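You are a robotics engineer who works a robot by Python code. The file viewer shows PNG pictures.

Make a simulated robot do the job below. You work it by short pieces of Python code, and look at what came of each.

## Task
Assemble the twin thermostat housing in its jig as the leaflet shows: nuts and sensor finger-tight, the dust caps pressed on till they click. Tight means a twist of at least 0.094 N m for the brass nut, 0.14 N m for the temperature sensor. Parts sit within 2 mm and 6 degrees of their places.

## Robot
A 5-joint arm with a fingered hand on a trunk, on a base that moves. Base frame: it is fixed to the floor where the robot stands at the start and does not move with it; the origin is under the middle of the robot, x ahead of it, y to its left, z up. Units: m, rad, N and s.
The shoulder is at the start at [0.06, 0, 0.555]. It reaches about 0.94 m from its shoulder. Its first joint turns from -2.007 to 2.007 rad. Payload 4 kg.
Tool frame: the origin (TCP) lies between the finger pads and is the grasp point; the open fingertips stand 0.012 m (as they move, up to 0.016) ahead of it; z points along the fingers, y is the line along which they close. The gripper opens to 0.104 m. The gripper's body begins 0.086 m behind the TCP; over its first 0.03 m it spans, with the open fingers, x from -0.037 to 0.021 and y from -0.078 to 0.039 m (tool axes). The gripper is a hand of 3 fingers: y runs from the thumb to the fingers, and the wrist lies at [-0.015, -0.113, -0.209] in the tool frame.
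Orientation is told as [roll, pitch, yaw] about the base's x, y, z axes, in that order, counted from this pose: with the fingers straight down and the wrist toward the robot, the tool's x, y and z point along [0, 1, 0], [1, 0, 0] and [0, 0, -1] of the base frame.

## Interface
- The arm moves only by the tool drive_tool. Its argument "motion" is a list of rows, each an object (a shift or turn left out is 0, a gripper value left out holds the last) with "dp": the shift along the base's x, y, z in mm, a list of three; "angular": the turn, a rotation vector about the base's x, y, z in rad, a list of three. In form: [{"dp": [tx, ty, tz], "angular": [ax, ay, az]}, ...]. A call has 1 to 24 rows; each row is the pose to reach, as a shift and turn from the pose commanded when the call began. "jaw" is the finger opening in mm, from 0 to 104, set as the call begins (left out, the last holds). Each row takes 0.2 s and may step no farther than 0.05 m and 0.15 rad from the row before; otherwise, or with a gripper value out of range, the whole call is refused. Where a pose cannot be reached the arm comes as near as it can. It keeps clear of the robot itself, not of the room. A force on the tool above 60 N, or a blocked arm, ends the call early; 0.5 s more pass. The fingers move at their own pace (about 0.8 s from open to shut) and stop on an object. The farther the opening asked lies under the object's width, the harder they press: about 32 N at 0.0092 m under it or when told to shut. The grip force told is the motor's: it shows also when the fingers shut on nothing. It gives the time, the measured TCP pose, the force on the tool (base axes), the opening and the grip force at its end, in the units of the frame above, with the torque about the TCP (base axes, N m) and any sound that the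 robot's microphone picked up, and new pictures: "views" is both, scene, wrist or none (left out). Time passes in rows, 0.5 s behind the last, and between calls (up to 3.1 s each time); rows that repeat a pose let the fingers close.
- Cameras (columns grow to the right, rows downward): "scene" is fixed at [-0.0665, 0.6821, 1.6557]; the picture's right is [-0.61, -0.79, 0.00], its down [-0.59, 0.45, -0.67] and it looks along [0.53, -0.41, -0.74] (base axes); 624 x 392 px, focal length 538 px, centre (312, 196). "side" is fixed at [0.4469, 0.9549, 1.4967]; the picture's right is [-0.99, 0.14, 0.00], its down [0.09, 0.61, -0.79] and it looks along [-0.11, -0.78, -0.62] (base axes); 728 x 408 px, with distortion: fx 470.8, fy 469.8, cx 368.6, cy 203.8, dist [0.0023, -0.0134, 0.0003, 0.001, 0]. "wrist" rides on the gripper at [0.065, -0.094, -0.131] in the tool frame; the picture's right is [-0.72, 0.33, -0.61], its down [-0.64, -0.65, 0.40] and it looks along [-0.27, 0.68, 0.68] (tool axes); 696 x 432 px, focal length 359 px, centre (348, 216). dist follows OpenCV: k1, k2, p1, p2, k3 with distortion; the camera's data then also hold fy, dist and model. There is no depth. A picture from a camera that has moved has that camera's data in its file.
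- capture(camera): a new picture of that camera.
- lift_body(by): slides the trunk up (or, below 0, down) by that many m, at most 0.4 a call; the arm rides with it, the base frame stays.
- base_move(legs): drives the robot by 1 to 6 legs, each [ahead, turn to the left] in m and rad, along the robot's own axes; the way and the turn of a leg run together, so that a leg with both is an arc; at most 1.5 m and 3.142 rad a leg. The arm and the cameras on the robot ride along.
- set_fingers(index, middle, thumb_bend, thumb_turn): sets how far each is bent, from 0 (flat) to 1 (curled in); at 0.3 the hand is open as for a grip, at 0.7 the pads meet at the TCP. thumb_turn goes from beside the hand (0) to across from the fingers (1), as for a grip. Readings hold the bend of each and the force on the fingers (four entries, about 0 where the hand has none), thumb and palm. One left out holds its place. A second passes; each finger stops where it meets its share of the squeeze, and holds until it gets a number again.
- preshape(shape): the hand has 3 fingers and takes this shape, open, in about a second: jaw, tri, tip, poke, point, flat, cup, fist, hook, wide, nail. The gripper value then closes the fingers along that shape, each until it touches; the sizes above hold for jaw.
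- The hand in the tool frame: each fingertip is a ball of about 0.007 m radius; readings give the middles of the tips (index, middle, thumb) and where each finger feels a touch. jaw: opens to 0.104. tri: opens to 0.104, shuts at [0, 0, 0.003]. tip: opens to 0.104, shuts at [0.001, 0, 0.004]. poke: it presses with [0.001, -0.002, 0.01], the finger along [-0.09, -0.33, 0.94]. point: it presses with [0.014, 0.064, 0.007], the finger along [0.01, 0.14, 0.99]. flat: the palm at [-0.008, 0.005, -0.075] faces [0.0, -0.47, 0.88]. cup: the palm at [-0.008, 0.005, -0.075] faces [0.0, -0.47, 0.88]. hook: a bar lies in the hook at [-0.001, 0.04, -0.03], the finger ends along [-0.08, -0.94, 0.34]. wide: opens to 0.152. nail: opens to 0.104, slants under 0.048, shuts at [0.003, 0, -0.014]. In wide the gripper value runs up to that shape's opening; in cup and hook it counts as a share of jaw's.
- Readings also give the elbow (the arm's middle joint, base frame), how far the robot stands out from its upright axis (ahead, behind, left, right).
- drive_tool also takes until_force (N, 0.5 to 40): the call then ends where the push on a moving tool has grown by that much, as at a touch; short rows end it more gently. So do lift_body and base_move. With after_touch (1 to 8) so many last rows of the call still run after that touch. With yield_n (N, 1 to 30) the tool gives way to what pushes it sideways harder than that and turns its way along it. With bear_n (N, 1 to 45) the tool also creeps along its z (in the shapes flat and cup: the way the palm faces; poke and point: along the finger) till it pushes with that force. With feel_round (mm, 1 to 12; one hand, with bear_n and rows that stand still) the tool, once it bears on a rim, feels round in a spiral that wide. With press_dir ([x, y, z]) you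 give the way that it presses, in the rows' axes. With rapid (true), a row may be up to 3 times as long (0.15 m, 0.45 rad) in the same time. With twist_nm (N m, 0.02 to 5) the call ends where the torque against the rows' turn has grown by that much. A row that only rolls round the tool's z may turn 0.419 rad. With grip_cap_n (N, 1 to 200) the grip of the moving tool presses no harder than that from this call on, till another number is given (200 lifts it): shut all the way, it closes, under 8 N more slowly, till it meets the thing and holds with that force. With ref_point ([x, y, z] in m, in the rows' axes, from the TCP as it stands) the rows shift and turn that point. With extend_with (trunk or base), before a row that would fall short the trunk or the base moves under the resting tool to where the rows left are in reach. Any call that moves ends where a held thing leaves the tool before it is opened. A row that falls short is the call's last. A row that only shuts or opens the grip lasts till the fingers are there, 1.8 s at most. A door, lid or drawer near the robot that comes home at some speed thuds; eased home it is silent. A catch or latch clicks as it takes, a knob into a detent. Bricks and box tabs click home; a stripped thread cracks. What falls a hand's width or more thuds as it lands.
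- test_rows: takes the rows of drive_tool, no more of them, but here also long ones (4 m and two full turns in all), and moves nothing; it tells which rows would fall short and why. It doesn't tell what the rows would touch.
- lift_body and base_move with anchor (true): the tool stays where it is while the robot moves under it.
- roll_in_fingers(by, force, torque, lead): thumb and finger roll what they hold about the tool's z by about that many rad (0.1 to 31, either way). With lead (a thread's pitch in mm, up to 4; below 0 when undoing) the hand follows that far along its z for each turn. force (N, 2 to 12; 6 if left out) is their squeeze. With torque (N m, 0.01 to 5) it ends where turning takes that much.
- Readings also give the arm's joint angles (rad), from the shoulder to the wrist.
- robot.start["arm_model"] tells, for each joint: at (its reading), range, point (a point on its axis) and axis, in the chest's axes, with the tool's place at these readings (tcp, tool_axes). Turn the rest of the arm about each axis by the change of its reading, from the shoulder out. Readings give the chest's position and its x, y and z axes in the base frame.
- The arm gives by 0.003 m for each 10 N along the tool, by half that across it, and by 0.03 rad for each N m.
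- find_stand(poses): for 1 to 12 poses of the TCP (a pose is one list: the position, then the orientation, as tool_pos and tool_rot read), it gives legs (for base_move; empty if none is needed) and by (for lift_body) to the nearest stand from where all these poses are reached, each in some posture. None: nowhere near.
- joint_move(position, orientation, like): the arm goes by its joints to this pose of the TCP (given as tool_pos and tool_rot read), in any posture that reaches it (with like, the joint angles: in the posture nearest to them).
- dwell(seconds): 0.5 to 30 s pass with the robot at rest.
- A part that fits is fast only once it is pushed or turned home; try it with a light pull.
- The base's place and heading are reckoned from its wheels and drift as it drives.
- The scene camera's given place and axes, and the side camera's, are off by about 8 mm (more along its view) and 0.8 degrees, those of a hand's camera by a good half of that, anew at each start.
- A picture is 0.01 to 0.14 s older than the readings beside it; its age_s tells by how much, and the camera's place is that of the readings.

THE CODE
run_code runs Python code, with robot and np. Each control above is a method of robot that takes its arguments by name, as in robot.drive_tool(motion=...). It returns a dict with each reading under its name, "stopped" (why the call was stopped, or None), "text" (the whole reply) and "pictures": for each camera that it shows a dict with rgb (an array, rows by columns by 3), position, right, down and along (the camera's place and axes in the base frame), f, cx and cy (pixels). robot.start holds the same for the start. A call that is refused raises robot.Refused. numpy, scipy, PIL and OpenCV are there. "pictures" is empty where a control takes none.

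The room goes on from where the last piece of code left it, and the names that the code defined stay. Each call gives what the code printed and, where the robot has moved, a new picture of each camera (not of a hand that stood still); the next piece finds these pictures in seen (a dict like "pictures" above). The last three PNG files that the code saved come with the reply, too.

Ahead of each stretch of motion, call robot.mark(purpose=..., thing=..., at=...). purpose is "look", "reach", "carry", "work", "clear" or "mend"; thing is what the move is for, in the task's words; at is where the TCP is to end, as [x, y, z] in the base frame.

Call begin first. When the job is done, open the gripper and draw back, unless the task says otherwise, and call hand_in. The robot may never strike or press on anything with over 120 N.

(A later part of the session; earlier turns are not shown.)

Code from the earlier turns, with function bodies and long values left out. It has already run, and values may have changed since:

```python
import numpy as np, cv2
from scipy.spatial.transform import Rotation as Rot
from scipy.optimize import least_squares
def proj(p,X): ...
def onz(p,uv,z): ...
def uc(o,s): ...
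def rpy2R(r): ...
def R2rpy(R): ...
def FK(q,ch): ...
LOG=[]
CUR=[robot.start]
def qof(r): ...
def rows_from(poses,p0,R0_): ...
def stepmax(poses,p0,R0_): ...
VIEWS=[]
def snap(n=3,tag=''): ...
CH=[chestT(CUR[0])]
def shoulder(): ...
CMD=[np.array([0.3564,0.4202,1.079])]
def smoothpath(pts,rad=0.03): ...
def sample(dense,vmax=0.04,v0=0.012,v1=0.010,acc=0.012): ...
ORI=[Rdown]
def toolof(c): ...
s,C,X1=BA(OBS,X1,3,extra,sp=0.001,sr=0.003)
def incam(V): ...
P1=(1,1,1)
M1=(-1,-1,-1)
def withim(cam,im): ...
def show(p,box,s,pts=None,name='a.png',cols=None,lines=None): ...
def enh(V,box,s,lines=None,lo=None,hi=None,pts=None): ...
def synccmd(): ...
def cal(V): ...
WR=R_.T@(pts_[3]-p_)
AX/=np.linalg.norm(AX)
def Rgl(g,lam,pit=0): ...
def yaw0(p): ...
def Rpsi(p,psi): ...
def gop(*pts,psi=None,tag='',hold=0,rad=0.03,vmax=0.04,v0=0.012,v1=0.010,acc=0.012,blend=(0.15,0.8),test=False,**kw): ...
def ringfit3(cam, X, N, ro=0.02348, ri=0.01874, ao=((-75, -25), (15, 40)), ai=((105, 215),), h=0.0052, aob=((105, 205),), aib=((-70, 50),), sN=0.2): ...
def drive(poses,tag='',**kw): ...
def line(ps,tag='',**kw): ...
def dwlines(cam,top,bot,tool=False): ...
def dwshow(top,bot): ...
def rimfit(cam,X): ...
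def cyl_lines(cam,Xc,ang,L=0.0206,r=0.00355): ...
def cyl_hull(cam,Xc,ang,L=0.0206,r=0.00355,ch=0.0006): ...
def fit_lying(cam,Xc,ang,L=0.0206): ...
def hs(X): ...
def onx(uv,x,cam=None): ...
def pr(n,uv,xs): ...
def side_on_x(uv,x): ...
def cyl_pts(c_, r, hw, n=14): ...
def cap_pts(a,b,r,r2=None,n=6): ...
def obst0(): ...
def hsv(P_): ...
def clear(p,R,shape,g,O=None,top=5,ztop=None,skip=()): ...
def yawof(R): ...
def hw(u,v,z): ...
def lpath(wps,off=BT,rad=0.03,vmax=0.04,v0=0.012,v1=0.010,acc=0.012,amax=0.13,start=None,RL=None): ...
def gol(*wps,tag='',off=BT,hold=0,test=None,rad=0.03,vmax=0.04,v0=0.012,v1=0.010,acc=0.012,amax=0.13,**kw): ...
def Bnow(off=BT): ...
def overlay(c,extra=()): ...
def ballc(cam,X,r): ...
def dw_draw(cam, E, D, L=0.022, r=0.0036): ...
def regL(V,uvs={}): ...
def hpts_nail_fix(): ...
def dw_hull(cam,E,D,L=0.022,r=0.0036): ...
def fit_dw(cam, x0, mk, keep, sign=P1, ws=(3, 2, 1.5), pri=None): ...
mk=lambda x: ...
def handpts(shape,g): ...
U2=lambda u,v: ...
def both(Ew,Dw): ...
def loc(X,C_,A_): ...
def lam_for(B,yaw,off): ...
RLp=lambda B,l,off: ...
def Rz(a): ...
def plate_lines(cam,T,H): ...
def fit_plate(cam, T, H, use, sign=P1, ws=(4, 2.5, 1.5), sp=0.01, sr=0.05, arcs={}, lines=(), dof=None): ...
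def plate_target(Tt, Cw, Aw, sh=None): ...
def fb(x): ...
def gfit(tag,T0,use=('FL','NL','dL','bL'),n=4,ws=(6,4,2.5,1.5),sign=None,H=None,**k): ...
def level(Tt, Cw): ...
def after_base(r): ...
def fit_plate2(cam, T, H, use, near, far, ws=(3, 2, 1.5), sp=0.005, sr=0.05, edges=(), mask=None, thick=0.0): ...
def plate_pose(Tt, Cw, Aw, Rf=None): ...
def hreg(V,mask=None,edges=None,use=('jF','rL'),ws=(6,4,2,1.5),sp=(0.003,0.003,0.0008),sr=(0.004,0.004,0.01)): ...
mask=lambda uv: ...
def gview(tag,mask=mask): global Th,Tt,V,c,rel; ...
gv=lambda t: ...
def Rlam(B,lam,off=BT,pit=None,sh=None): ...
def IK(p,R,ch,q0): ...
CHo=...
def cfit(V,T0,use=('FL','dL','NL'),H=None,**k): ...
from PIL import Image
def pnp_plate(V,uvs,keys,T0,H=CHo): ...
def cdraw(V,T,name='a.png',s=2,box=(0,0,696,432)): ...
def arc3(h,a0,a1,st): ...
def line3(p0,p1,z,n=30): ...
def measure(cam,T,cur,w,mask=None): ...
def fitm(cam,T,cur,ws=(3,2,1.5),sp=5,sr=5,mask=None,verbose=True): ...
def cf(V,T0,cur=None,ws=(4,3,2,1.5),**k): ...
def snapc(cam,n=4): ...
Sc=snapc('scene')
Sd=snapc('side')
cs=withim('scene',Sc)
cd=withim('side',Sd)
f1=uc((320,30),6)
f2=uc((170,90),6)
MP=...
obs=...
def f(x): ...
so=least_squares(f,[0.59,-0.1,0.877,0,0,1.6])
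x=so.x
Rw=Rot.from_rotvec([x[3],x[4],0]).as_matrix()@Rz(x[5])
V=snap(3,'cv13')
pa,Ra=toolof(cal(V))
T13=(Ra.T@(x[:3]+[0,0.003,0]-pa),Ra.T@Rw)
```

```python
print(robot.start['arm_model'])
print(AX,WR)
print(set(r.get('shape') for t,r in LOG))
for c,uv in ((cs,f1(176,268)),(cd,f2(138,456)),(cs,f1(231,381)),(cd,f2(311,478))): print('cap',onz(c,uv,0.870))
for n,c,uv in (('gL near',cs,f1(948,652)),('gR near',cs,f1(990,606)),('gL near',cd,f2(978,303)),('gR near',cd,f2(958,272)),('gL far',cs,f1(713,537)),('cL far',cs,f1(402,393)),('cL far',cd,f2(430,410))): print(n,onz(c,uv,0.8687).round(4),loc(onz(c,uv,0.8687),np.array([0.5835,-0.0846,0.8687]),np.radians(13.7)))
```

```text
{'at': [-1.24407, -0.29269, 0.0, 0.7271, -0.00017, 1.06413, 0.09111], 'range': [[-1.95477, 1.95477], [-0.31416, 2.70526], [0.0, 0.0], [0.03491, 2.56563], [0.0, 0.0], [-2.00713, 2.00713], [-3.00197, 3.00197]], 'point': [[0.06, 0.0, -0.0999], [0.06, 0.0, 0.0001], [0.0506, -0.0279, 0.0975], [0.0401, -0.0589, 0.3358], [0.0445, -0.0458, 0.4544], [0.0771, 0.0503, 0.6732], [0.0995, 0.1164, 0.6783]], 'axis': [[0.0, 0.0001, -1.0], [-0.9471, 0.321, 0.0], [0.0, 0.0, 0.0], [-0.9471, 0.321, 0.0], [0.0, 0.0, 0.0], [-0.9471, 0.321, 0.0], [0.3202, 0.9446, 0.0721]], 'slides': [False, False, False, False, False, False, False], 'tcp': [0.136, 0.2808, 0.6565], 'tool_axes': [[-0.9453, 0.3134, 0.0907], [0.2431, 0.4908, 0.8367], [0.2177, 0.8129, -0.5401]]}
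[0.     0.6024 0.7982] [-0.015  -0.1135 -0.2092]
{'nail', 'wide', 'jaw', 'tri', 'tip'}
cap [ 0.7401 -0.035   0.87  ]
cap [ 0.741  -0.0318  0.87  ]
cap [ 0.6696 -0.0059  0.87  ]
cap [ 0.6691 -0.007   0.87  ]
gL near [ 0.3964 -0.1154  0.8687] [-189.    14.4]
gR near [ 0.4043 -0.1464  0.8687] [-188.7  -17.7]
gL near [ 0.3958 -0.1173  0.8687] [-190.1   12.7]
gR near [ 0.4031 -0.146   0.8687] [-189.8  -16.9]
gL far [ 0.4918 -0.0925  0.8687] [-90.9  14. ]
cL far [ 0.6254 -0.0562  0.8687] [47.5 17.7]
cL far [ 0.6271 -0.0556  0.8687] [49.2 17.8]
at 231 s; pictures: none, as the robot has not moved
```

```python
for t,r in LOG:
    if r.get('shape') in('wide','tri') or (r.get('shape')=='jaw' and r['clock']<40): print(t,r['clock'],r['shape'],r['finger_gap'],r['grasp_force'],r['bend'],r['fingertips'],r['finger forces'])
print([ (v['tag'],v['r']['shape'],v['r']['finger_gap']) for v in VIEWS if 'r' in v and v['r'].get('shape') in('wide','tri','jaw')])
```

```text
0236, 0.0024]] [0.0, 0.0, 0.0, 0.0, 0.1, 0.1]
grip 21.6 jaw 0.0077 6.3 [0.69, 0.66, 0.66, 1.0] [[0.0065, 0.0072, 0.0048], [-0.0102, 0.0119, 0.0046], [0.0, -0.0157, 0.0028]] [0.7, 0.2, 0.1, 0.0, 0.6, 0.0]
lift 23.1 jaw 0.0052 14.4 [0.72, 0.67, 0.68, 1.0] [[0.006, 0.0009, 0.0019], [-0.0109, 0.0108, 0.0043], [0.0011, -0.0081, 0.0017]] [0.1, 6.6, 0.1, 0.0, 10.2, 0.0]
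over boreR 25.9 jaw 0.0045 14.1 [0.72, 0.68, 0.68, 1.0] [[0.0051, 0.0008, 0.0019], [-0.0112, 0.01, 0.0031], [-0.0001, -0.0089, 0.0019]] [0.1, 6.8, 0.0, 0.0, 10.7, 0.0]
in bore 28.5 jaw 0.0045 14.2 [0.72, 0.69, 0.68, 1.0] [[0.0051, 0.0008, 0.0019], [-0.0112, 0.01, 0.0031], [-0.0001, -0.0089, 0.0019]] [0.0, 6.9, 0.0, 0.1, 10.9, 0.0]
seat 29.6 jaw 0.0045 13.8 [0.72, 0.69, 0.68, 1.0] [[0.0051, 0.0008, 0.0019], [-0.011, 0.009, 0.0028], [-0.0001, -0.0089, 0.0019]] [0.1, 6.7, 0.0, 0.1, 10.7, 0.0]
seat 31.6 jaw 0.0044 13.8 [0.72, 0.7, 0.68, 1.0] [[0.0051, 0.0008, 0.0019], [-0.012, 0.0092, 0.0034], [-0.0001, -0.0089, 0.0019]] [0.0, 7.5, 0.0, 0.0, 11.2, 0.0]
release 32.9 jaw 0.026 0.1 [0.6, 0.6, 0.6, 1.0] [[0.0057, 0.0196, 0.0047], [-0.0106, 0.0199, 0.0038], [-0.0007, -0.021, 0.0021]] [0.0, 0.0, 0.1, 0.0, 0.0, 0.1]
rise 33.8 jaw 0.0267 0.0 [0.6, 0.6, 0.6, 1.0] [[0.0057, 0.0196, 0.0047], [-0.0106, 0.0199, 0.0038], [-0.0007, -0.021, 0.0021]] [0.1, 0.1, 0.0, 0.1, 0.0, 0.0]
wide 184.3 wide 0.1485 0.1 [0.15, 0.2, 0.0, 1.0] [[0.0062, 0.0818, -0.0123], [-0.0109, 0.077, -0.0104], [-0.0003, -0.0826, -0.0138]] [0.1, 0.0, 0.0, 0.0, 0.1, 0.0]
down 186.0 wide 0.1167 0.0 [0.28, 0.27, 0.12, 0.98] [[0.0055, 0.0645, -0.0007], [-0.0114, 0.0644, 0.0019], [0.0, -0.0645, -0.0021]] [0.1, 0.0, 0.1, 0.0, 0.0, 0.1]
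settle 186.8 wide 0.1188 0.1 [0.27, 0.26, 0.07, 0.98] [[0.0061, 0.0654, -0.0012], [-0.0103, 0.0659, 0.0001], [-0.0002, -0.0655, -0.0015]] [0.0, 0.0, 0.0, 0.1, 0.0, 0.0]
grip 188.2 wide 0.1 10.5 [0.32, 0.33, 0.34, 0.97] [[0.0064, 0.0559, 0.0023], [-0.0105, 0.0543, 0.0043], [0.0005, -0.0603, 0.0014]] [5.9, 3.4, 0.0, 0.0, 10.0, 0.1]
lift gasket 189.5 wide 0.0841 10.1 [0.38, 0.39, 0.37, 0.98] [[0.0064, 0.0478, 0.004], [-0.0109, 0.0467, 0.0047], [0.0, -0.0486, 0.003]] [0.1, 0.0, 0.0, 0.0, 0.0, 0.1]
open 190.4 wide 0.1272 0.0 [0.24, 0.24, 0.0, 1.0] [[0.0059, 0.0706, -0.004], [-0.0111, 0.0699, -0.003], [-0.001, -0.071, -0.0037]] [0.0, 0.0, 0.1, 0.0, 0.0, 0.0]
down 192.2 wide 0.1281 0.1 [0.24, 0.24, 0.0, 1.0] [[0.0065, 0.0708, -0.0053], [-0.0107, 0.071, -0.0027], [0.0005, -0.0719, -0.0049]] [0.1, 0.0, 0.1, 0.0, 0.5, 0.1]
grip 194.0 wide 0.1164 4.0 [0.35, 0.35, 0.16, 1.0] [[0.0055, 0.0518, 0.0047], [-0.0095, 0.0515, 0.0038], [0.0005, -0.069, -0.004]] [2.7, 1.1, 0.0, 0.0, 1.2, 0.1]
nudge 196.7 wide 0.1196 0.2 [0.34, 0.35, 0.0, 1.0] [[0.0063, 0.0531, 0.0056], [-0.0094, 0.0526, 0.004], [-0.001, -0.0685, -0.0044]] [3.7, 0.8, 0.0, 0.0, 0.2, 0.0]
push 198.5 wide 0.1194 0.1 [0.33, 0.32, 0.18, 1.0] [[0.0063, 0.0539, 0.0049], [-0.01, 0.0564, 0.0045], [-0.0007, -0.069, -0.0043]] [1.4, 0.0, 0.0, 0.1, 1.4, 0.0]
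open 199.7 wide 0.1339 0.0 [0.22, 0.22, 0.0, 1.0] [[0.0066, 0.0718, -0.006], [-0.0114, 0.0732, -0.0055], [0.0003, -0.0744, -0.0072]] [0.1, 0.0, 0.0, 0.1, 0.0, 0.0]
centre 201.0 wide 0.1186 0.0 [0.3, 0.27, 0.11, 0.98] [[0.006, 0.0623, -0.0004], [-0.0113, 0.0652, 0.0004], [0.0005, -0.0648, -0.0019]] [0.2, 0.0, 0.1, 0.0, 0.1, 0.0]
grip 202.2 wide 0.1036 4.2 [0.28, 0.3, 0.27, 0.97] [[0.0057, 0.0615, 0.0021], [-0.011, 0.0588, 0.0028], [-0.0004, -0.0613, 0.0017]] [4.5, 1.1, 0.0, 0.0, 4.9, 0.1]
test lift 203.1 wide 0.1029 4.5 [0.29, 0.3, 0.26, 0.97] [[0.0061, 0.0601, 0.002], [-0.011, 0.0588, 0.0028], [-0.0004, -0.0613, 0.0017]] [3.4, 1.0, 0.1, 0.0, 4.3, 0.0]
dwell 204.1 wide 0.1029 4.2 [0.29, 0.3, 0.26, 0.97] [[0.0061, 0.0601, 0.002], [-0.011, 0.0588, 0.0028], [-0.0004, -0.0613, 0.0017]] [3.4, 1.1, 0.1, 0.1, 4.2, 0.0]
dwell 205.1 wide 0.1029 4.4 [0.29, 0.3, 0.26, 0.97] [[0.0061, 0.0601, 0.002], [-0.011, 0.0588, 0.0028], [-0.0004, -0.0613, 0.0017]] [3.4, 1.0, 0.0, 0.0, 4.1, 0.0]
lift gasket 207.4 wide 0.1043 4.9 [0.29, 0.3, 0.34, 0.97] [[0.0061, 0.0601, 0.002], [-0.011, 0.0588, 0.0028], [0.001, -0.061, 0.001]] [3.6, 1.1, 0.0, 0.0, 4.6, 0.1]
base fwd 209.2 wide 0.103 4.7 [0.29, 0.3, 0.27, 0.97] [[0.0061, 0.0601, 0.002], [-0.011, 0.0588, 0.0028], [0.0002, -0.0611, 0.001]] [3.4, 1.0, 0.0, 0.1, 4.2, 0.0]
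gasket over 211.7 wide 0.1029 4.4 [0.29, 0.3, 0.27, 0.97] [[0.0061, 0.0601, 0.002], [-0.011, 0.0588, 0.0028], [0.0002, -0.0611, 0.001]] [3.2, 1.2, 0.0, 0.0, 4.2, 0.0]
gasket low 213.0 wide 0.1034 4.3 [0.29, 0.3, 0.26, 0.97] [[0.0061, 0.0601, 0.002], [-0.0113, 0.0575, 0.0038], [0.0011, -0.0614, -0.0002]] [3.1, 1.1, 0.0, 0.0, 4.0, 0.0]
gasket on studs 214.5 wide 0.1027 4.6 [0.29, 0.3, 0.25, 0.97] [[0.0061, 0.0601, 0.002], [-0.0113, 0.0575, 0.0038], [0.0, -0.0603, 0.0007]] [3.1, 1.0, 0.0, 0.0, 3.7, 0.0]
gasket home 216.2 wide 0.0997 4.8 [0.29, 0.3, 0.11, 1.0] [[0.0049, 0.0602, 0.001], [-0.0118, 0.0585, 0.004], [0.0, -0.0603, 0.0007]] [3.9, 0.9, 0.0, 0.1, 4.8, 0.0]
release 217.5 wide 0.1277 0.1 [0.24, 0.24, 0.0, 1.0] [[0.0062, 0.0702, -0.0051], [-0.0117, 0.0704, -0.0026], [-0.0006, -0.0715, -0.0052]] [0.0, 0.1, 0.0, 0.0, 0.1, 0.0]
trunk up 219.2 wide 0.1282 0.0 [0.24, 0.24, 0.0, 1.0] [[0.0062, 0.0702, -0.0051], [-0.0117, 0.0704, -0.0026], [-0.0002, -0.0717, -0.0058]] [0.0, 0.0, 0.0, 0.1, 0.0, 0.0]
tri 220.1 tri 0.0963 0.0 [0.31, 0.3, 0.21, 0.98] [[0.0086, 0.0596, 0.0028], [-0.0077, 0.0598, 0.0042], [0.0017, -0.0603, 0.0004]] [0.0, 0.0, 0.1, 0.0, 0.0, 0.0]
base back 222.1 tri 0.1018 0.0 [0.31, 0.3, 0.3, 0.97] [[0.0086, 0.0596, 0.0028], [-0.0077, 0.0593, 0.004], [-0.0002, -0.06, 0.0011]] [0.1, 0.0, 0.1, 0.0, 0.1, 0.1]
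over boss 224.4 tri 0.0417 0.0 [0.54, 0.54, 0.54, 1.0] [[0.0073, 0.028, 0.0036], [-0.0079, 0.0274, 0.0044], [0.0007, -0.0299, 0.0035]] [0.0, 0.0, 0.0, 0.0, 0.0, 0.0]
down 225.8 tri 0.0291 0.1 [0.59, 0.58, 0.58, 1.0] [[0.0082, 0.0216, 0.0038], [-0.0081, 0.0217, 0.0047], [0.0001, -0.0245, 0.0026]] [0.0, 0.1, 0.0, 0.0, 0.0, 0.0]
down 226.7 tri 0.0301 0.1 [0.59, 0.58, 0.58, 1.0] [[0.0092, 0.0204, 0.0041], [-0.0081, 0.0217, 0.0047], [0.0003, -0.0235, 0.0025]] [2.4, 0.0, 0.1, 0.0, 0.0, 0.0]
shut 227.8 tri 0.0152 32.3 [0.66, 0.66, 0.61, 1.0] [[0.0093, 0.0105, 0.0039], [-0.009, 0.0119, 0.0045], [-0.0001, -0.0201, 0.0031]] [5.7, 2.1, 0.0, 0.0, 5.1, 0.0]
dwell 228.3 tri 0.0134 23.9 [0.67, 0.71, 0.62, 1.0] [[0.0102, 0.0111, 0.0032], [-0.0137, 0.0072, 0.001], [0.0011, -0.0159, 0.0022]] [19.8, 8.6, 0.0, 0.0, 23.4, 0.0]
dwell 228.8 tri 0.0129 32.3 [0.66, 0.7, 0.62, 1.0] [[0.0108, 0.0119, 0.0028], [-0.0109, 0.0083, 0.0012], [0.0011, -0.0159, 0.0022]] [16.5, 16.9, 0.1, 0.0, 21.5, 0.0]
lift 230.6 tri 0.0 32.1 [0.76, 0.71, 0.7, 1.0] [[0.0052, -0.0101, -0.0028], [-0.0092, 0.005, 0.0035], [-0.0076, 0.0029, -0.002]] [3.3, 0.0, 0.1, 0.1, 0.1, 0.1]
[('tray1', 'jaw', 0.0404), ('th1', 'jaw', 0.0318), ('th1 open', 'jaw', 0.0301), ('th1 held in cup', 'jaw', 0.0077), ('th1 lifted', 'jaw', 0.0052), ('over boreR', 'jaw', 0.0045), ('flange above rim', 'jaw', 0.0045), ('seated', 'jaw', 0.0045), ('seated', 'jaw', 0.0044), ('th1 placed', 'jaw', 0.0267), ('over gasket', 'wide', 0.1485), ('gasket open', 'wide', 0.1167), ('gasket held', 'wide', 0.1), ('gasket lifted', 'wide', 0.0841), ('gasket back', 'wide', 0.0841), ('gasket open 2', 'wide', 0.1281), ('gasket held 2', 'wide', 0.1164), ('gasket nudged', 'wide', 0.1196), ('gasket pushed', 'wide', 0.1194), ('gasket free', 'wide', 0.1339), ('gasket held 3', 'wide',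 0.1036), ('lift8', 'wide', 0.1029), ('lift8b', 'wide', 0.1029), ('lift8c', 'wide', 0.1029), ('lift8d', 'wide', 0.1029), ('gasket up', 'wide', 0.1043), ('gasket ride', 'wide', 0.103), ('gasket ride 2', 'wide', 0.103), ('gasket over', 'wide', 0.1029), ('gasket low', 'wide', 0.1034), ('gasket on studs', 'wide', 0.1027), ('gasket home', 'wide', 0.0997), ('gasket placed', 'wide', 0.1282), ('over boss', 'tri', 0.0417), ('boss open', 'tri', 0.0291), ('cv9', 'tri', 0.0291), ('cv10', 'tri', 0.0152), ('cv11', 'tri', 0.0129), ('cv12', 'tri', 0.0), ('cv13', 'tri', 0.0)]
at 231 s; pictures: none, as the robot has not moved
```

```python
for t,n in (('over boss','a.png'),('gasket up','b.png')):
    Vv=gv(t); c=incam(Vv); tips=np.array(Vv['r']['fingertips']); print(tips)
    Image.fromarray(enh(Vv,(200,80,600,432),3,pts=list(proj(c,tips)),lo=15,hi=150)).save(n)
```

```text
[[ 0.0073  0.028   0.0036]
 [-0.0079  0.0274  0.0044]
 [ 0.0007 -0.0299  0.0035]]
[[ 0.0061  0.0601  0.002 ]
 [-0.011   0.0588  0.0028]
 [ 0.001  -0.061   0.001 ]]
at 231 s; pictures: a.png, b.png
```

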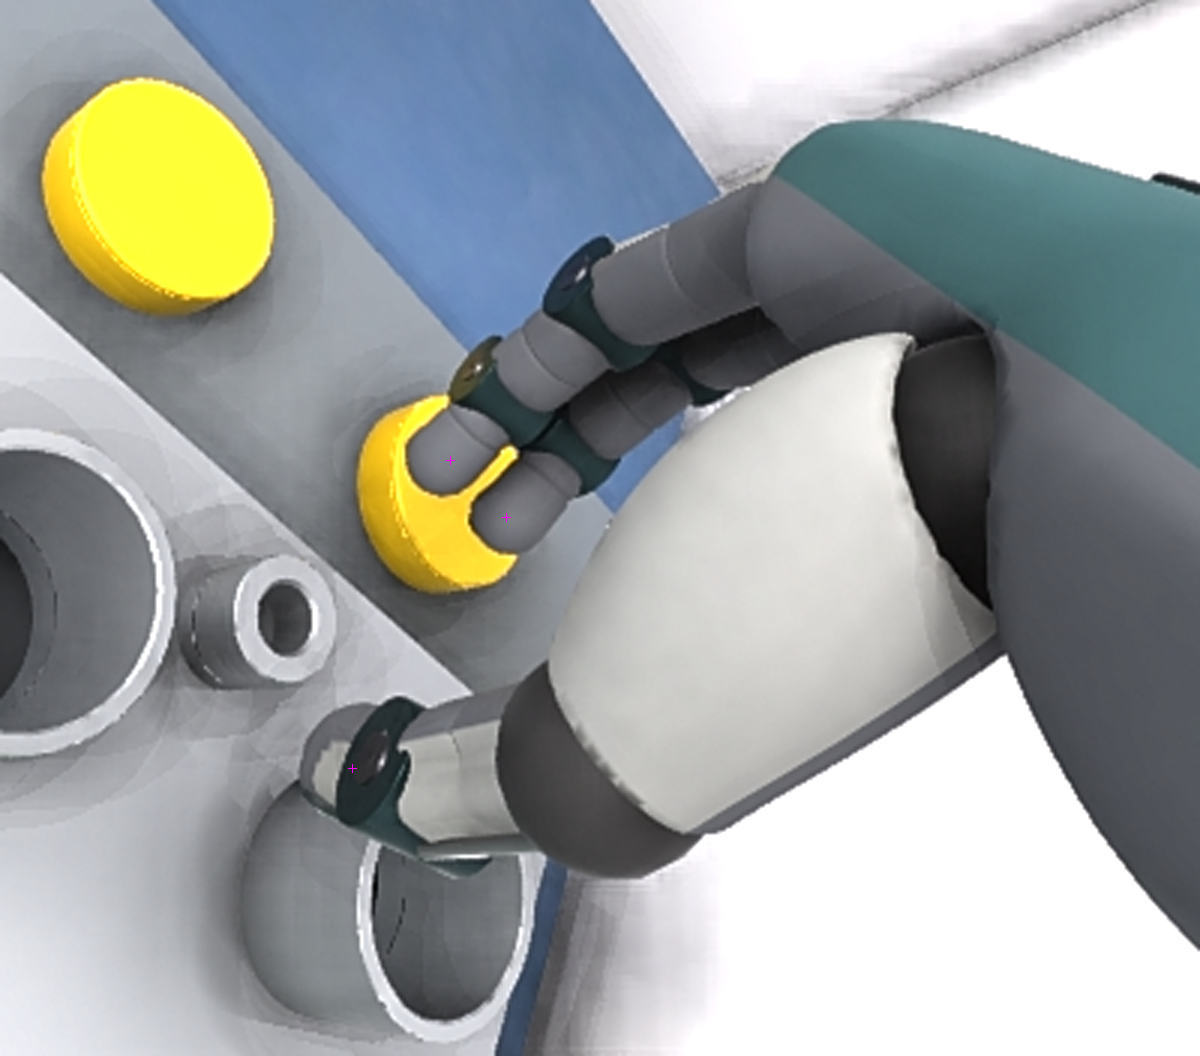

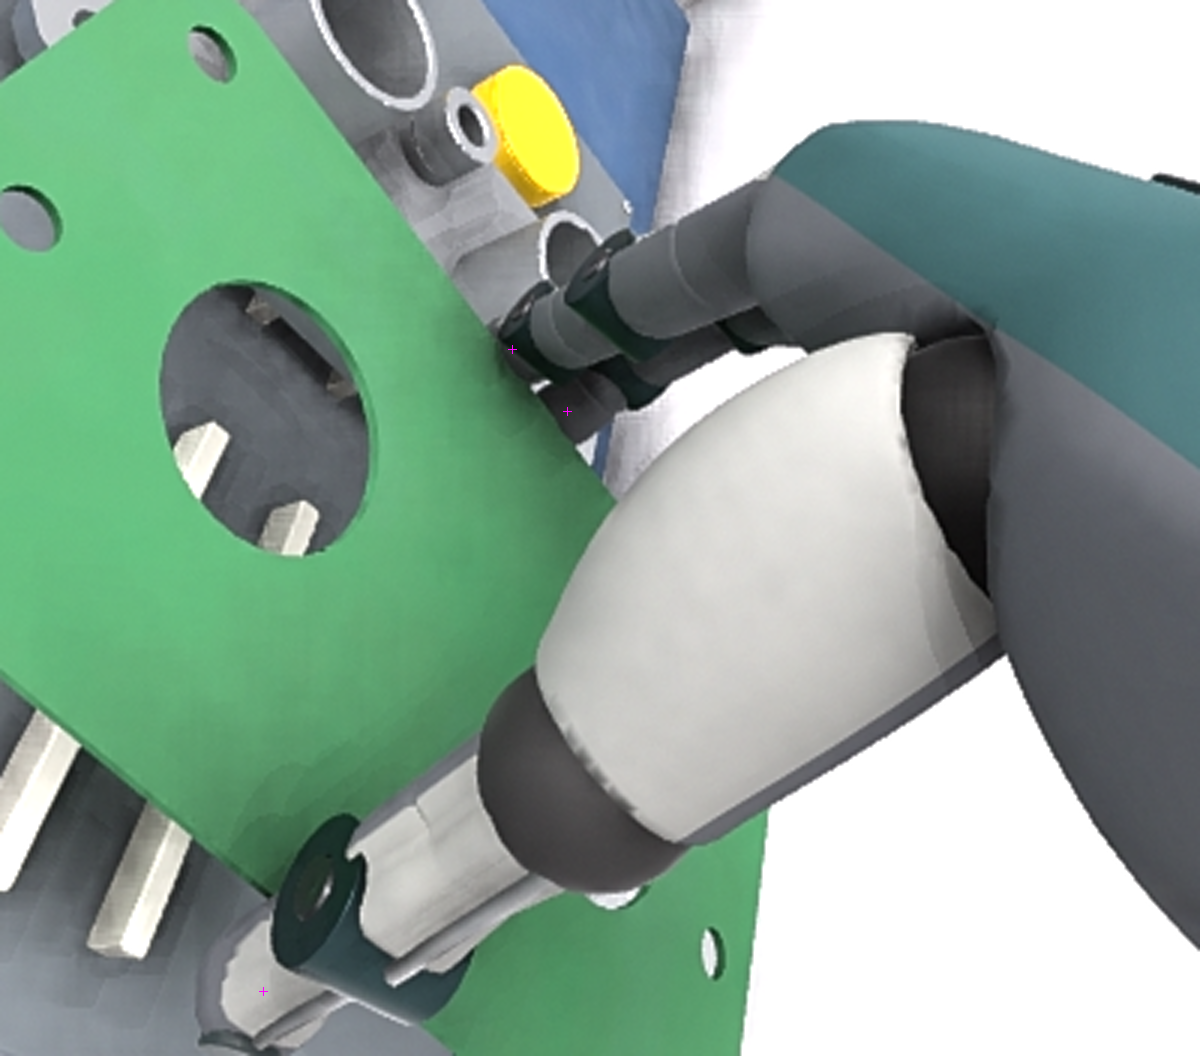

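```python
g=uc((200,80),3)
for n,uv,xs in (('42 tIP',g(371,757),(0.0085,0.0095,0.0105)),('42 iDIP',g(476,368),(0.016,0.018,0.02)),('42 iPIP',g(578,272),(0.02,0.022,0.024)),('104 tIP',g(313,885),(0.0085,0.0095,0.0105)),('104 iDIP',g(524,305),(0.015,0.017,0.019)),('104 iPIP',g(597,258),(0.019,0.021,0.023))):
    print(n,[ (onx(uv,x)*1e3).round(1).tolist() for x in xs])
for n,uv in (('42 tM',g(600,770)),('104 tM',g(585,780))): print(n,(onx(uv,0.0)*1e3).round(1))
# arm reach
r=CUR[0]; q=qof(r); P_,R_,pts=FK(q,CH[0]); print(pts.round(3)); print(np.linalg.norm(np.diff(pts,axis=0),axis=1))
```

```text
42 tIP [[8.5, -37.2, -15.9], [9.5, -38.3, -17.8], [10.5, -39.3, -19.8]]
42 iDIP [[16.0, 36.0, -9.4], [18.0, 30.6, -14.2], [20.0, 25.2, -19.0]]
42 iPIP [[20.0, 35.1, -38.5], [22.0, 29.3, -42.5], [24.0, 23.5, -46.4]]
104 tIP [[8.5, -53.6, -15.1], [9.5, -54.4, -17.1], [10.5, -55.2, -19.0]]
104 iDIP [[15.0, 51.8, -14.2], [17.0, 45.9, -18.7], [19.0, 40.0, -23.2]]
104 iPIP [[19.0, 38.4, -40.6], [21.0, 32.5, -44.4], [23.0, 26.6, -48.1]]
42 tM [  0.  -40.2 -48. ]
104 tM [  0.  -41.  -46.1]
[[-0.129 -0.016  0.943]
 [-0.129 -0.016  1.043]
 [ 0.167 -0.04   1.211]
 [ 0.51  -0.069  1.119]
 [ 0.55  -0.072  1.061]]
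[0.1    0.3414 0.3566 0.07  ]
at 231 s; pictures: none, as the robot has not moved
```

```python
print(robot.start['stands out'] if 'stands out' in robot.start else robot.start.keys())
last=None
for t,r in LOG:
    k=r.get('robot x, y, heading')
    if k and (last is None or np.abs(np.array(k)-last).max()>0.004): print(t,r['clock'],k,r.get('stands out'),r['stopped'],r['tool_pos']); last=np.array(k)
Image.fromarray(cv2.resize(Sc['rgb'],None,fx=2,fy=2,interpolation=cv2.INTER_CUBIC)).save('a.png')
Image.fromarray(cv2.resize(Sd['rgb'],None,fx=2,fy=2,interpolation=cv2.INTER_CUBIC)).save('b.png')
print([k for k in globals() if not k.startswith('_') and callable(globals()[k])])
```

```text
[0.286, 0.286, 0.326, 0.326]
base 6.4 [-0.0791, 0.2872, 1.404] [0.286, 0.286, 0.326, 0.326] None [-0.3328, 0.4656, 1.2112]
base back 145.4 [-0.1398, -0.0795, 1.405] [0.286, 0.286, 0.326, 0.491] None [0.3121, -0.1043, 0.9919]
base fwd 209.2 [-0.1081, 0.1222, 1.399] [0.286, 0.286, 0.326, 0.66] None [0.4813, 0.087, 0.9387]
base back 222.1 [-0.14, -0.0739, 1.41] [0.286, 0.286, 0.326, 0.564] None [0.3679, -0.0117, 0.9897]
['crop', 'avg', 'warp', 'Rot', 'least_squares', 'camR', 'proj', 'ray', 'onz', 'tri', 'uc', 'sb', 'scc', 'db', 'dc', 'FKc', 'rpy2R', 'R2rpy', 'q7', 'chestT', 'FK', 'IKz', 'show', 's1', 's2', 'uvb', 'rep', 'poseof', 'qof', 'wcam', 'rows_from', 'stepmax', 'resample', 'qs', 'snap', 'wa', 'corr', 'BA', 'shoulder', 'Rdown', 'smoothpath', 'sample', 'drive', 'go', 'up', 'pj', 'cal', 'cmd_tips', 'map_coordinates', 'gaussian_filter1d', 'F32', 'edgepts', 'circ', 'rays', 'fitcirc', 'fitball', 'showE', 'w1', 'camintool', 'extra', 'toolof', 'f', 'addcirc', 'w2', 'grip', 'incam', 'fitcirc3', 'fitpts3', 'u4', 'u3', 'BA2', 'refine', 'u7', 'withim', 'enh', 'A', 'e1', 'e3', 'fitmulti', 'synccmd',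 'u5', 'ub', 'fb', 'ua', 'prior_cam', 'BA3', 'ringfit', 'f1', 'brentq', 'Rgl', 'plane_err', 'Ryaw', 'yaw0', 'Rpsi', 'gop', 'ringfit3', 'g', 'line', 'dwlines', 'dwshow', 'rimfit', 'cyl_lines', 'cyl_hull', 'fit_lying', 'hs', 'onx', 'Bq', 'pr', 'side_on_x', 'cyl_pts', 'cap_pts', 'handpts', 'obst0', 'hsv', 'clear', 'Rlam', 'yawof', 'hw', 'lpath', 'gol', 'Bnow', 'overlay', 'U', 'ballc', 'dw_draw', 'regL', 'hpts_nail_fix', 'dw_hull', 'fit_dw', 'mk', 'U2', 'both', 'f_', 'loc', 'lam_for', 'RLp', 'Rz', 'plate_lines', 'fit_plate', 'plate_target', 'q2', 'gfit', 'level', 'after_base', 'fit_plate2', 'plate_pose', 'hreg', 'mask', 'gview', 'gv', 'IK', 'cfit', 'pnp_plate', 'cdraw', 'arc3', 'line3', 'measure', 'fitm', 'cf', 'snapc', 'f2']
at 231 s; pictures: a.png, b.png
```

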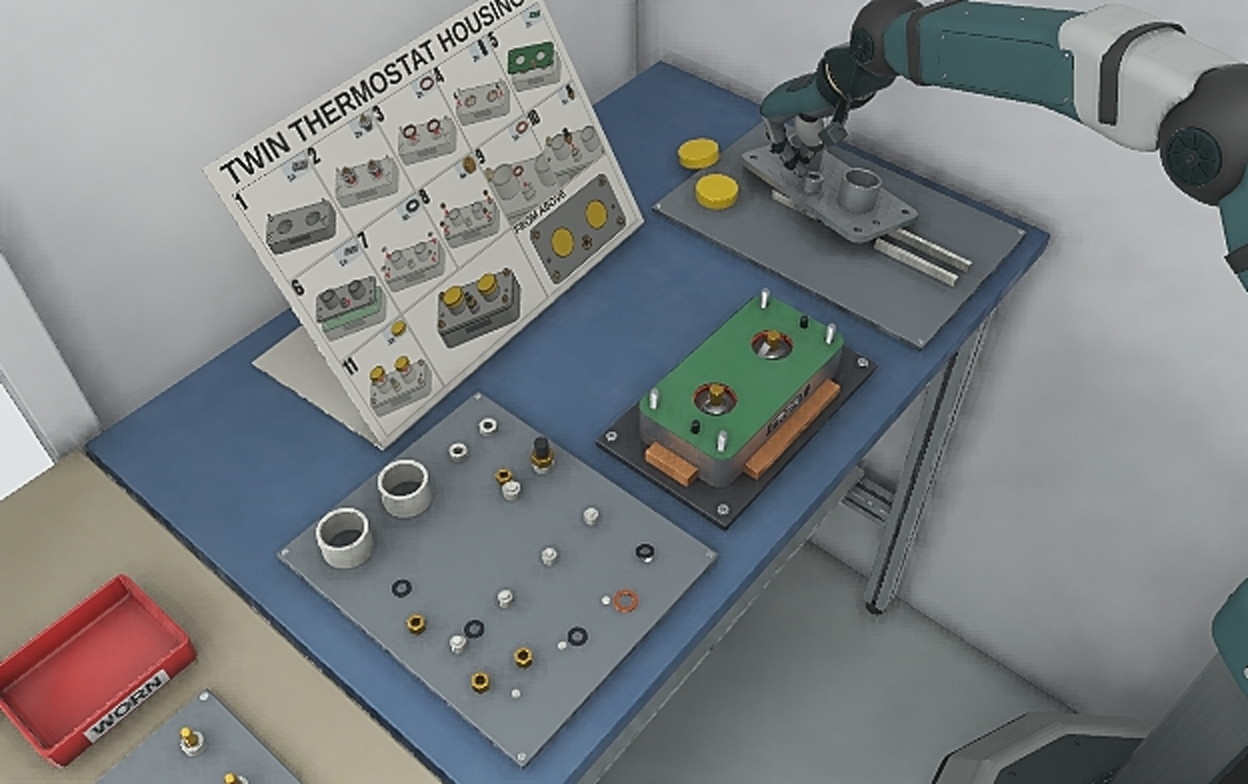

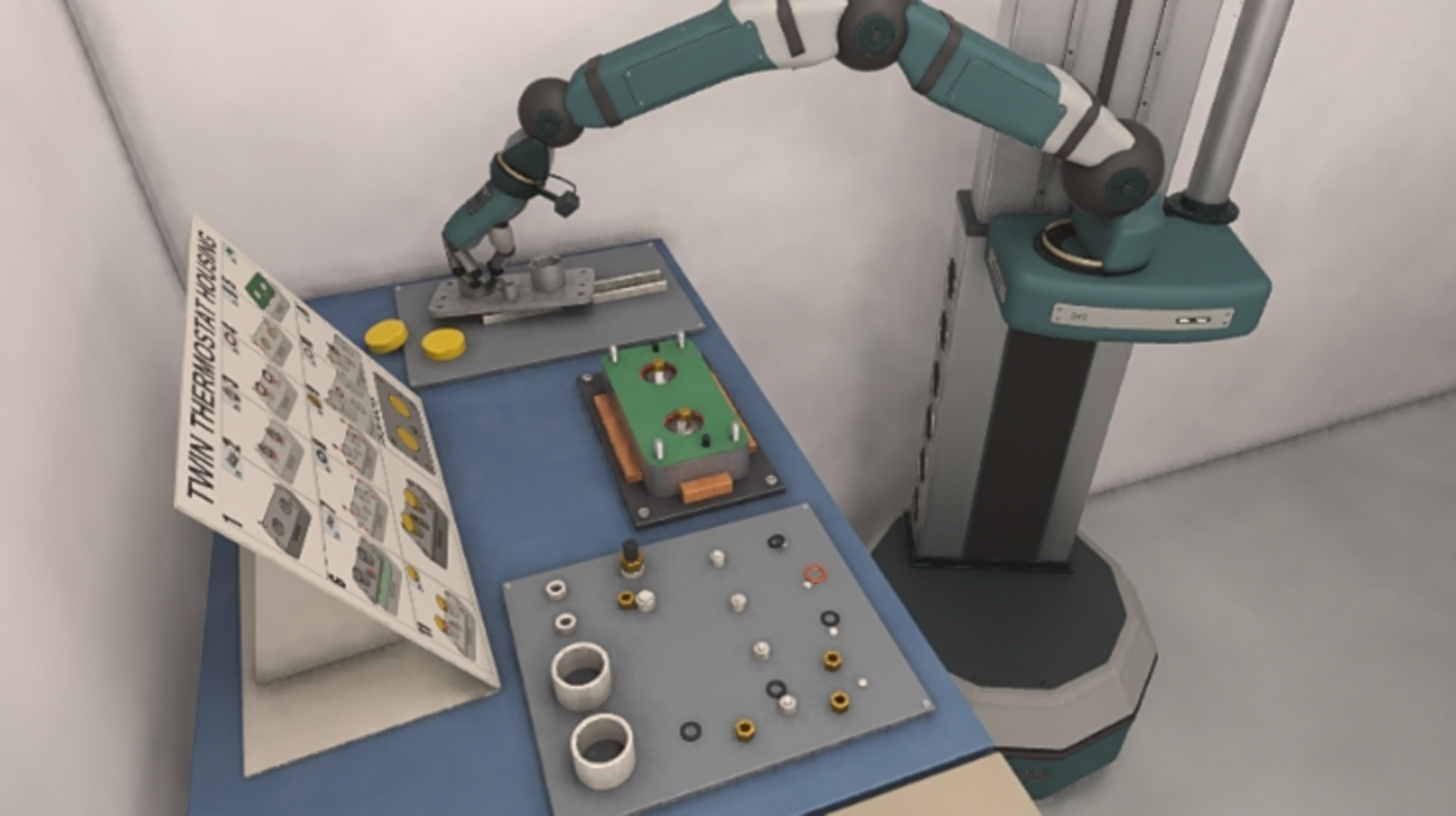

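```python
eu_=np.array([np.cos(np.radians(12.5)),np.sin(np.radians(12.5))]); ev_=np.array([-eu_[1],eu_[0]])
for n,c,uv in (('leg',cs,(437.5,305)),('wall',cs,(452,300)),('wall',cs,(505,338)),('wall',cs,(405,273)),('wallS',cd,(548,247)),('wallS',cd,(720,198))):
    p=onz(c,uv,0.0); print(n,p.round(3),'u,v',(p[:2]@eu_).round(3),(p[:2]@ev_).round(3))
for n,c,uv,z in (('bench corner',cs,(524,118),0.8525),('bench corner',cd,(330,119),0.8525),('tray corner',cs,(327,103.5),0.8567),('tray corner',cd,(199,143),0.8567),('leaflet corner',cs,(321,111),0.8525),('leaflet top',cs,(270,0),1.1)):
    p=onz(c,uv,z); print(n,p.round(3),'u,v',(p[:2]@eu_).round(3),(p[:2]@ev_).round(3))
pa,Ra=toolof(cal(V))
CM13=[('FR',arc3(CHo['FR'],0,360,10),P1),('nLi',arc3((0,45.8,18.8,31.4),0,360,4),P1),('boi',arc3((28,0,6.2,17),0,360,12),P1),('eF',line3((52.75,-88),(52.75,-50),0,12),M1),('eN',line3((-52.75,40),(-52.75,-10),0,12),M1)]
T13b=cf(V,T13,CM13,ws=(2,1.5),sp=2,sr=1); cdraw(V,T13b)
print(Rot.from_matrix(Ra@T13b[1]).as_euler('zyx',degrees=True))
```

```text
leg [ 0.428 -0.234  0.   ] u,v 0.367 -0.321
wall [ 0.412 -0.289  0.   ] u,v 0.34 -0.371
wall [ 0.206 -0.326  0.   ] u,v 0.13 -0.363
wall [ 0.593 -0.233  0.   ] u,v 0.529 -0.355
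wallS [-0.583 -0.53   0.   ] u,v -0.684 -0.392
wallS [-1.644 -0.788  0.   ] u,v -1.776 -0.414
bench corner [ 0.392 -0.269  0.852] u,v 0.325 -0.348
bench corner [ 0.397 -0.272  0.852] u,v 0.329 -0.352
tray corner [0.697 0.066 0.857] u,v 0.695 -0.087
tray corner [ 0.752 -0.168  0.857] u,v 0.698 -0.327
leaflet corner [0.688 0.091 0.853] u,v 0.691 -0.06
leaflet top [0.794 0.145 1.1  ] u,v 0.806 -0.03
   {'FR': (24, 0.02), 'nLi': (21, -0.04), 'boi': (30, -0.09), 'eF': (12, 0.18), 'eN': (3, 0.16)}
cv13 mad 0.14 in hand [-23.49 -23.11  33.46] dx [-0.53 -0.02  0.23 -0.43 -1.05 -0.31]
  tips [[40.8, -7.9, 24.2], [27.8, -25.2, 21.9], [30.8, -22.9, 26.7]] world [ 0.5926 -0.107   0.8751] [ 7.86 -5.09 89.89]
[89.936   1.7623  8.2466]
at 231 s; pictures: a.png
```

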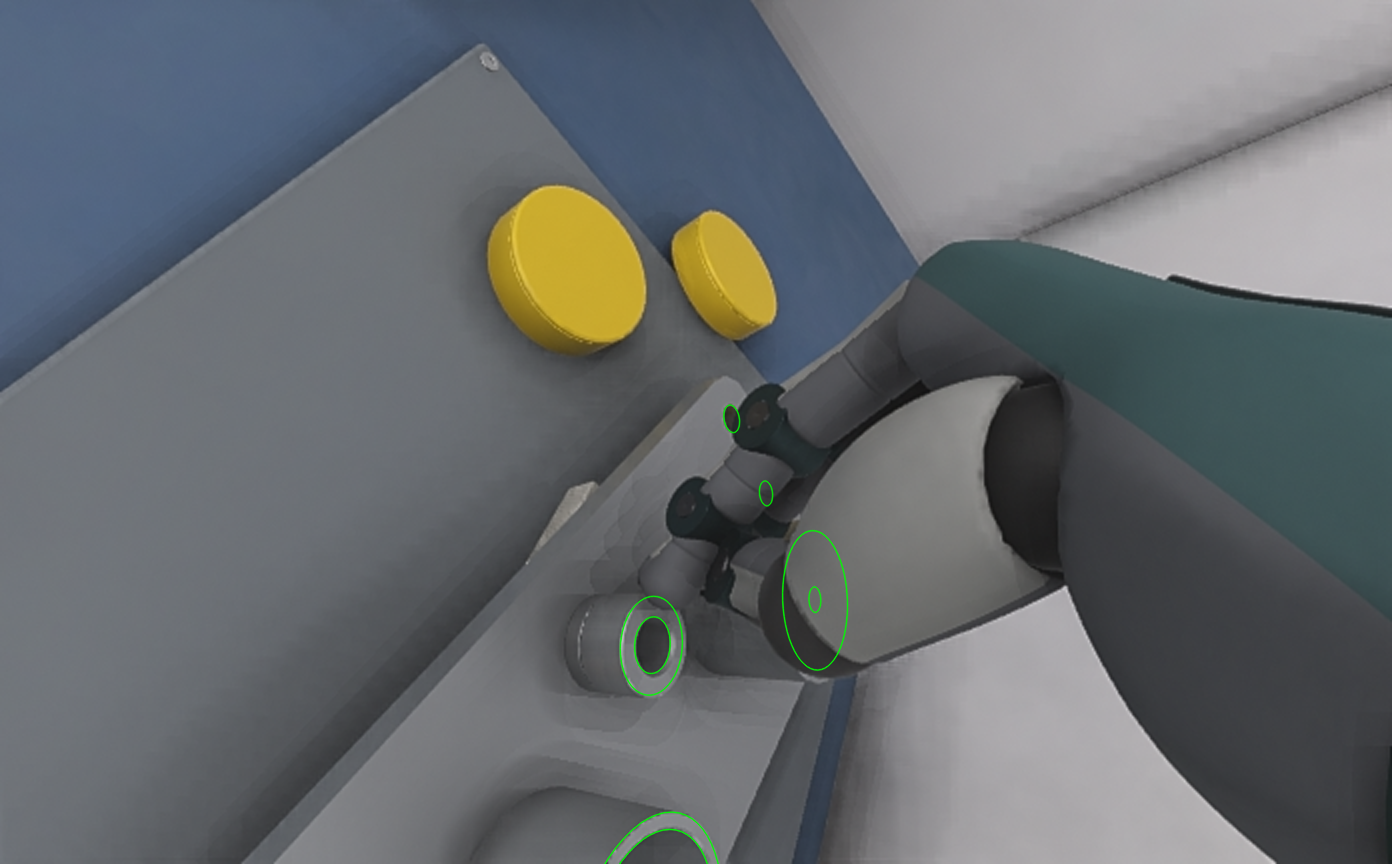

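```python
PV=np.arctan2(AX[1],AX[2]); Rv=Rgl(0,0,PV); print(np.degrees(PV),Rv@AX)
Ry=lambda a:Rot.from_rotvec([0,a,0]).as_matrix()
def Rq(B,tau,phi,off,sh=None):
    sh=shoulder() if sh is None else sh; B=np.array(B,float); b=np.arctan2(*(B-sh)[1::-1])
    for i in range(40):
        R=Rz(b)@Ry(-tau)@Rz(phi)@Rv; w=B-R@off+R@WR-sh; b+=0.7*((np.arctan2(w[1],w[0])-b+np.pi)%(2*np.pi)-np.pi)
    R=Rz(b)@Ry(-tau)@Rz(phi)@Rv; return B-R@off,R
def tauphi(p,R,sh=None):
    sh=shoulder() if sh is None else sh; w=p+R@WR-sh; b=np.arctan2(w[1],w[0]); M=Rz(-b)@R@Rv.T; a=M@[0,0,-1.]; tau=np.arctan2(a[0],-a[2]); N=Ry(tau)@M
    return tau,np.arctan2(N[1,0]-N[0,1],N[0,0]+N[1,1]),np.degrees(np.arcsin(a[1]))
def ori_meas(p):
    R=rpy2R(CUR[0]['tool_rot']); t,f_,e=tauphi(p,R); return Rq(p,t,f_,np.zeros(3))[1]
def qpath(wps,off,rad=0.03,vmax=0.04,v0=0.012,v1=0.010,acc=0.012,amax=0.13):
    p0,R0_=CMD; t0,f0,_=tauphi(p0,R0_); k=0.08
    W=[np.r_[p0+R0_@off,t0*k,f0*k]]+[np.r_[B,np.radians(t)*k,np.radians(f_)*k] for B,t,f_ in wps]
    d=smoothpath(W,rad); s=np.r_[0,np.cumsum(np.linalg.norm(np.diff(d,axis=0),axis=1))]; g=np.linspace(0,s[-1],80)
    d=np.stack([np.interp(g,s,d[:,i]) for i in range(5)],1); P_=[Rq(x[:3],x[3]/k,x[4]/k,off) for x in d]
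    ds=[np.hypot(np.linalg.norm(a[0]-b[0]),vmax/amax*Rot.from_matrix(a[1]@b[1].T).magnitude()) for a,b in zip(P_,P_[1:])]; s=np.r_[0,np.cumsum(ds)]
    ss=np.array(sample(np.c_[s,0*s,0*s],vmax,v0,v1,acc))[:,0]; X=np.stack([np.interp(ss,s,d[:,i]) for i in range(5)],1)
    return [Rq(x[:3],x[3]/k,x[4]/k,off) for x in X]
def goq(*wps,tag='',off=np.zeros(3),hold=0,test=None,rad=0.03,vmax=0.04,v0=0.012,v1=0.010,acc=0.012,amax=0.13,**kw):
    poses=qpath(wps,off,rad,vmax,v0,v1,acc,amax); poses=poses+[poses[-1]]*hold
    if test:
        print(len(poses),np.round(stepmax(poses,*CMD),3),robot.test_rows(motion=rows_from(poses[:24],*CMD))['text'].split('\n')[0][:300]); return poses
    return drive(poses,tag,**kw)
def tp(): t,f_,e=tauphi(*CMD); return np.degrees(t),np.degrees(f_)
print(CMD[0],R2rpy(CMD[1]),CUR[0]['tool_pos'],CUR[0]['tool_rot'],tauphi(*CMD))
ORIold=ORI[0]; ORI[0]=ori_meas
CMD[1]=ori_meas(CMD[0]); CMD[0]=synccmd(); print(CMD[0],R2rpy(CMD[1]),tp())
t0,f0=tp()
P_=goq((CMD[0]+[0,0,0.045],t0,f0),([0.485,-0.09,0.965],0,8),test=True,rad=0.02)
print(np.array([p for p,R in P_]).round(3))
```

```text
37.04125216153844 [-0.  0. -1.]
[ 0.6121 -0.0736  0.9018] [-0.1833  0.0698  0.1788] [0.612, -0.0741, 0.9018] [-0.182, 0.068, 0.179] (np.float64(0.6006917771962617), np.float64(0.3274319459229558), np.float64(-0.0008776535555122593))
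[ 0.6121 -0.0736  0.9018] [-0.1834  0.0684  0.1785] (np.float64(34.49894247824156), np.float64(18.74104944349311))
9 [0.024 0.104] every row is in reach
[[ 0.612 -0.074  0.919]
 [ 0.606 -0.074  0.942]
 [ 0.586 -0.077  0.95 ]
 [ 0.566 -0.08   0.953]
 [ 0.546 -0.082  0.956]
 [ 0.525 -0.085  0.959]
 [ 0.506 -0.087  0.962]
 [ 0.493 -0.089  0.964]
 [ 0.485 -0.09   0.965]]
at 231 s; pictures: scene, wrist, side
```

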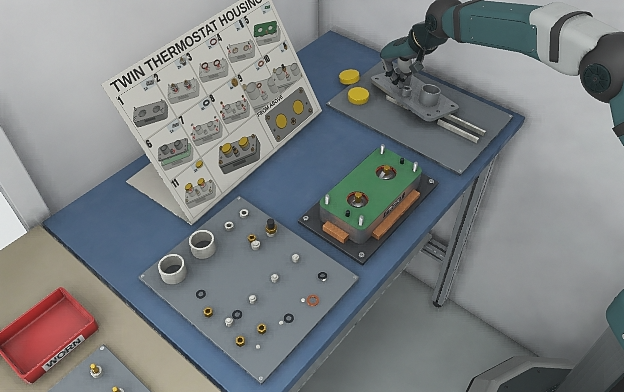

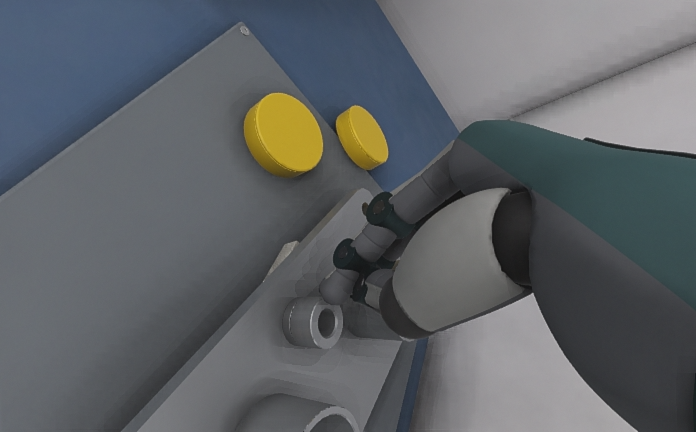

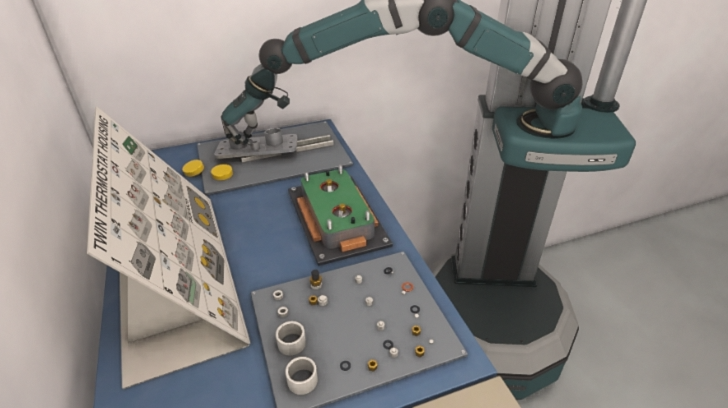

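```python
robot.mark(purpose='mend',thing='cover',at=[0.485,-0.09,0.965])
r=goq((CMD[0]+[0,0,0.05],t0,f0),([0.485,-0.09,0.965],0,7),rad=0.02,tag='retreat',jaw=10,grip_cap_n=20)
print(r['fingertips'],r['finger forces'],r['joint angles'])
V=snap(3,'cv14'); V['ch']=CH[0]
```

```text
retreat | clock=233.0 pos=[0.4854, -0.0901, 0.9646] rot=[-0.001, 0.645, -0.017] force=[-0.5, -0.5, -0.4] torque=[0.05, -0.02, -0.02] gap=0.0107 grip=0.1  
    joints allow a turn about the tool's z of: [0.0, 0.0]
[[0.0091, 0.0124, 0.004], [-0.0082, 0.0114, 0.0044], [0.0003, -0.0123, 0.0027]] [0.1, 0.0, 0.1, 0.0, 0.1, 0.0] [1.541, 0.955, 0.0, 0.744, 0.0, 1.442, -0.12]
at 233 s; pictures: scene, wrist, side
```

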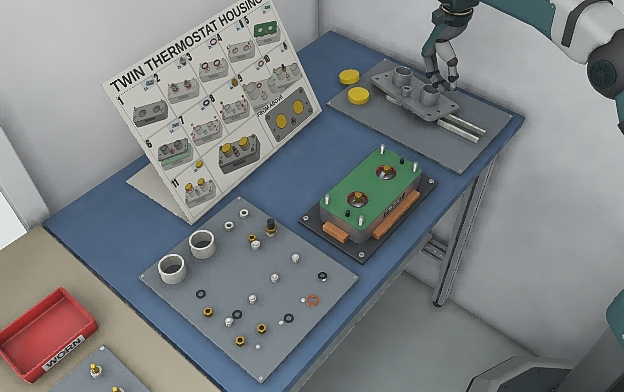

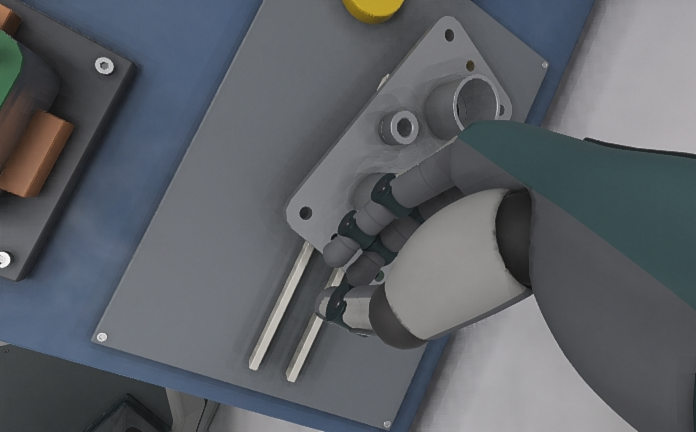

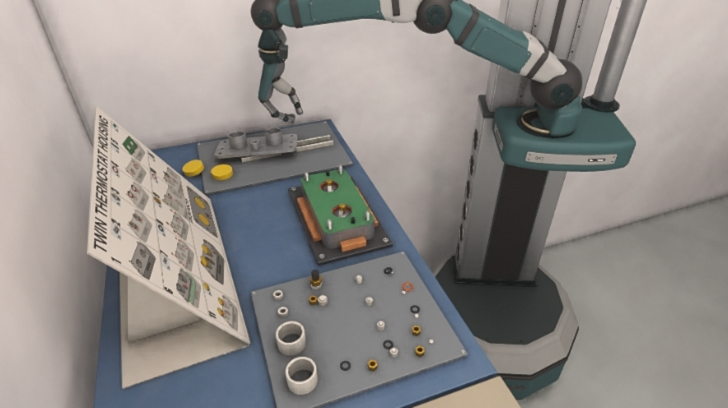

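```python
def w2t(V,Tw): pa,Ra=toolof(cal(V)); return (Ra.T@(Tw[0]-pa),Ra.T@Tw[1])
def t2w(V,Tt): pa,Ra=toolof(cal(V)); return (pa+Ra@Tt[0],Ra@Tt[1])
TW=t2w(gv('cv13'),T13b)
CM14=[(k,arc3(CHo[k],0,360,10),P1) for k in('FL','FR','dR')]+[('nRi',arc3((0,-45.8,18.8,31.4),-80,100,4),P1),('boi',arc3((28,0,6.2,17),0,360,12),P1),('eF',line3((52.75,-88),(52.75,88),0,40),M1),('eR',line3((-38,-101.5),(38,-101.5),0,20),M1)]
T14=cf(V,w2t(V,TW),CM14,ws=(3,2,1.5),sp=3,sr=2); cdraw(V,T14,'b.png'); TW=t2w(V,T14); print(Rot.from_matrix(TW[1]).as_euler('zyx',degrees=True))
Image.fromarray(enh(V,(340,0,560,150),6,lo=20,hi=160)).save('a.png')
```

```text
{'FL': (36, 0.0), 'FR': (36, -0.02), 'dR': (36, -0.01), 'nRi': (45, 0.11), 'boi': (30, 0.02), 'eF': (40, 0.02), 'eR': (20, 0.07)}
cv14 mad 0.09 in hand [-15.06 137.64   7.1 ] dx [-0.19 -1.81  0.62  0.77 -0.11 -0.01]
  tips [[36.6, 100.5, 69.5], [19.5, 102.0, 72.2], [30.4, 120.3, 85.7]] world [ 0.5907 -0.1072  0.8757] [ 8.18 -4.71 89.89]
[89.9148  2.203   8.2082]
at 233 s; pictures: b.png, a.png
```

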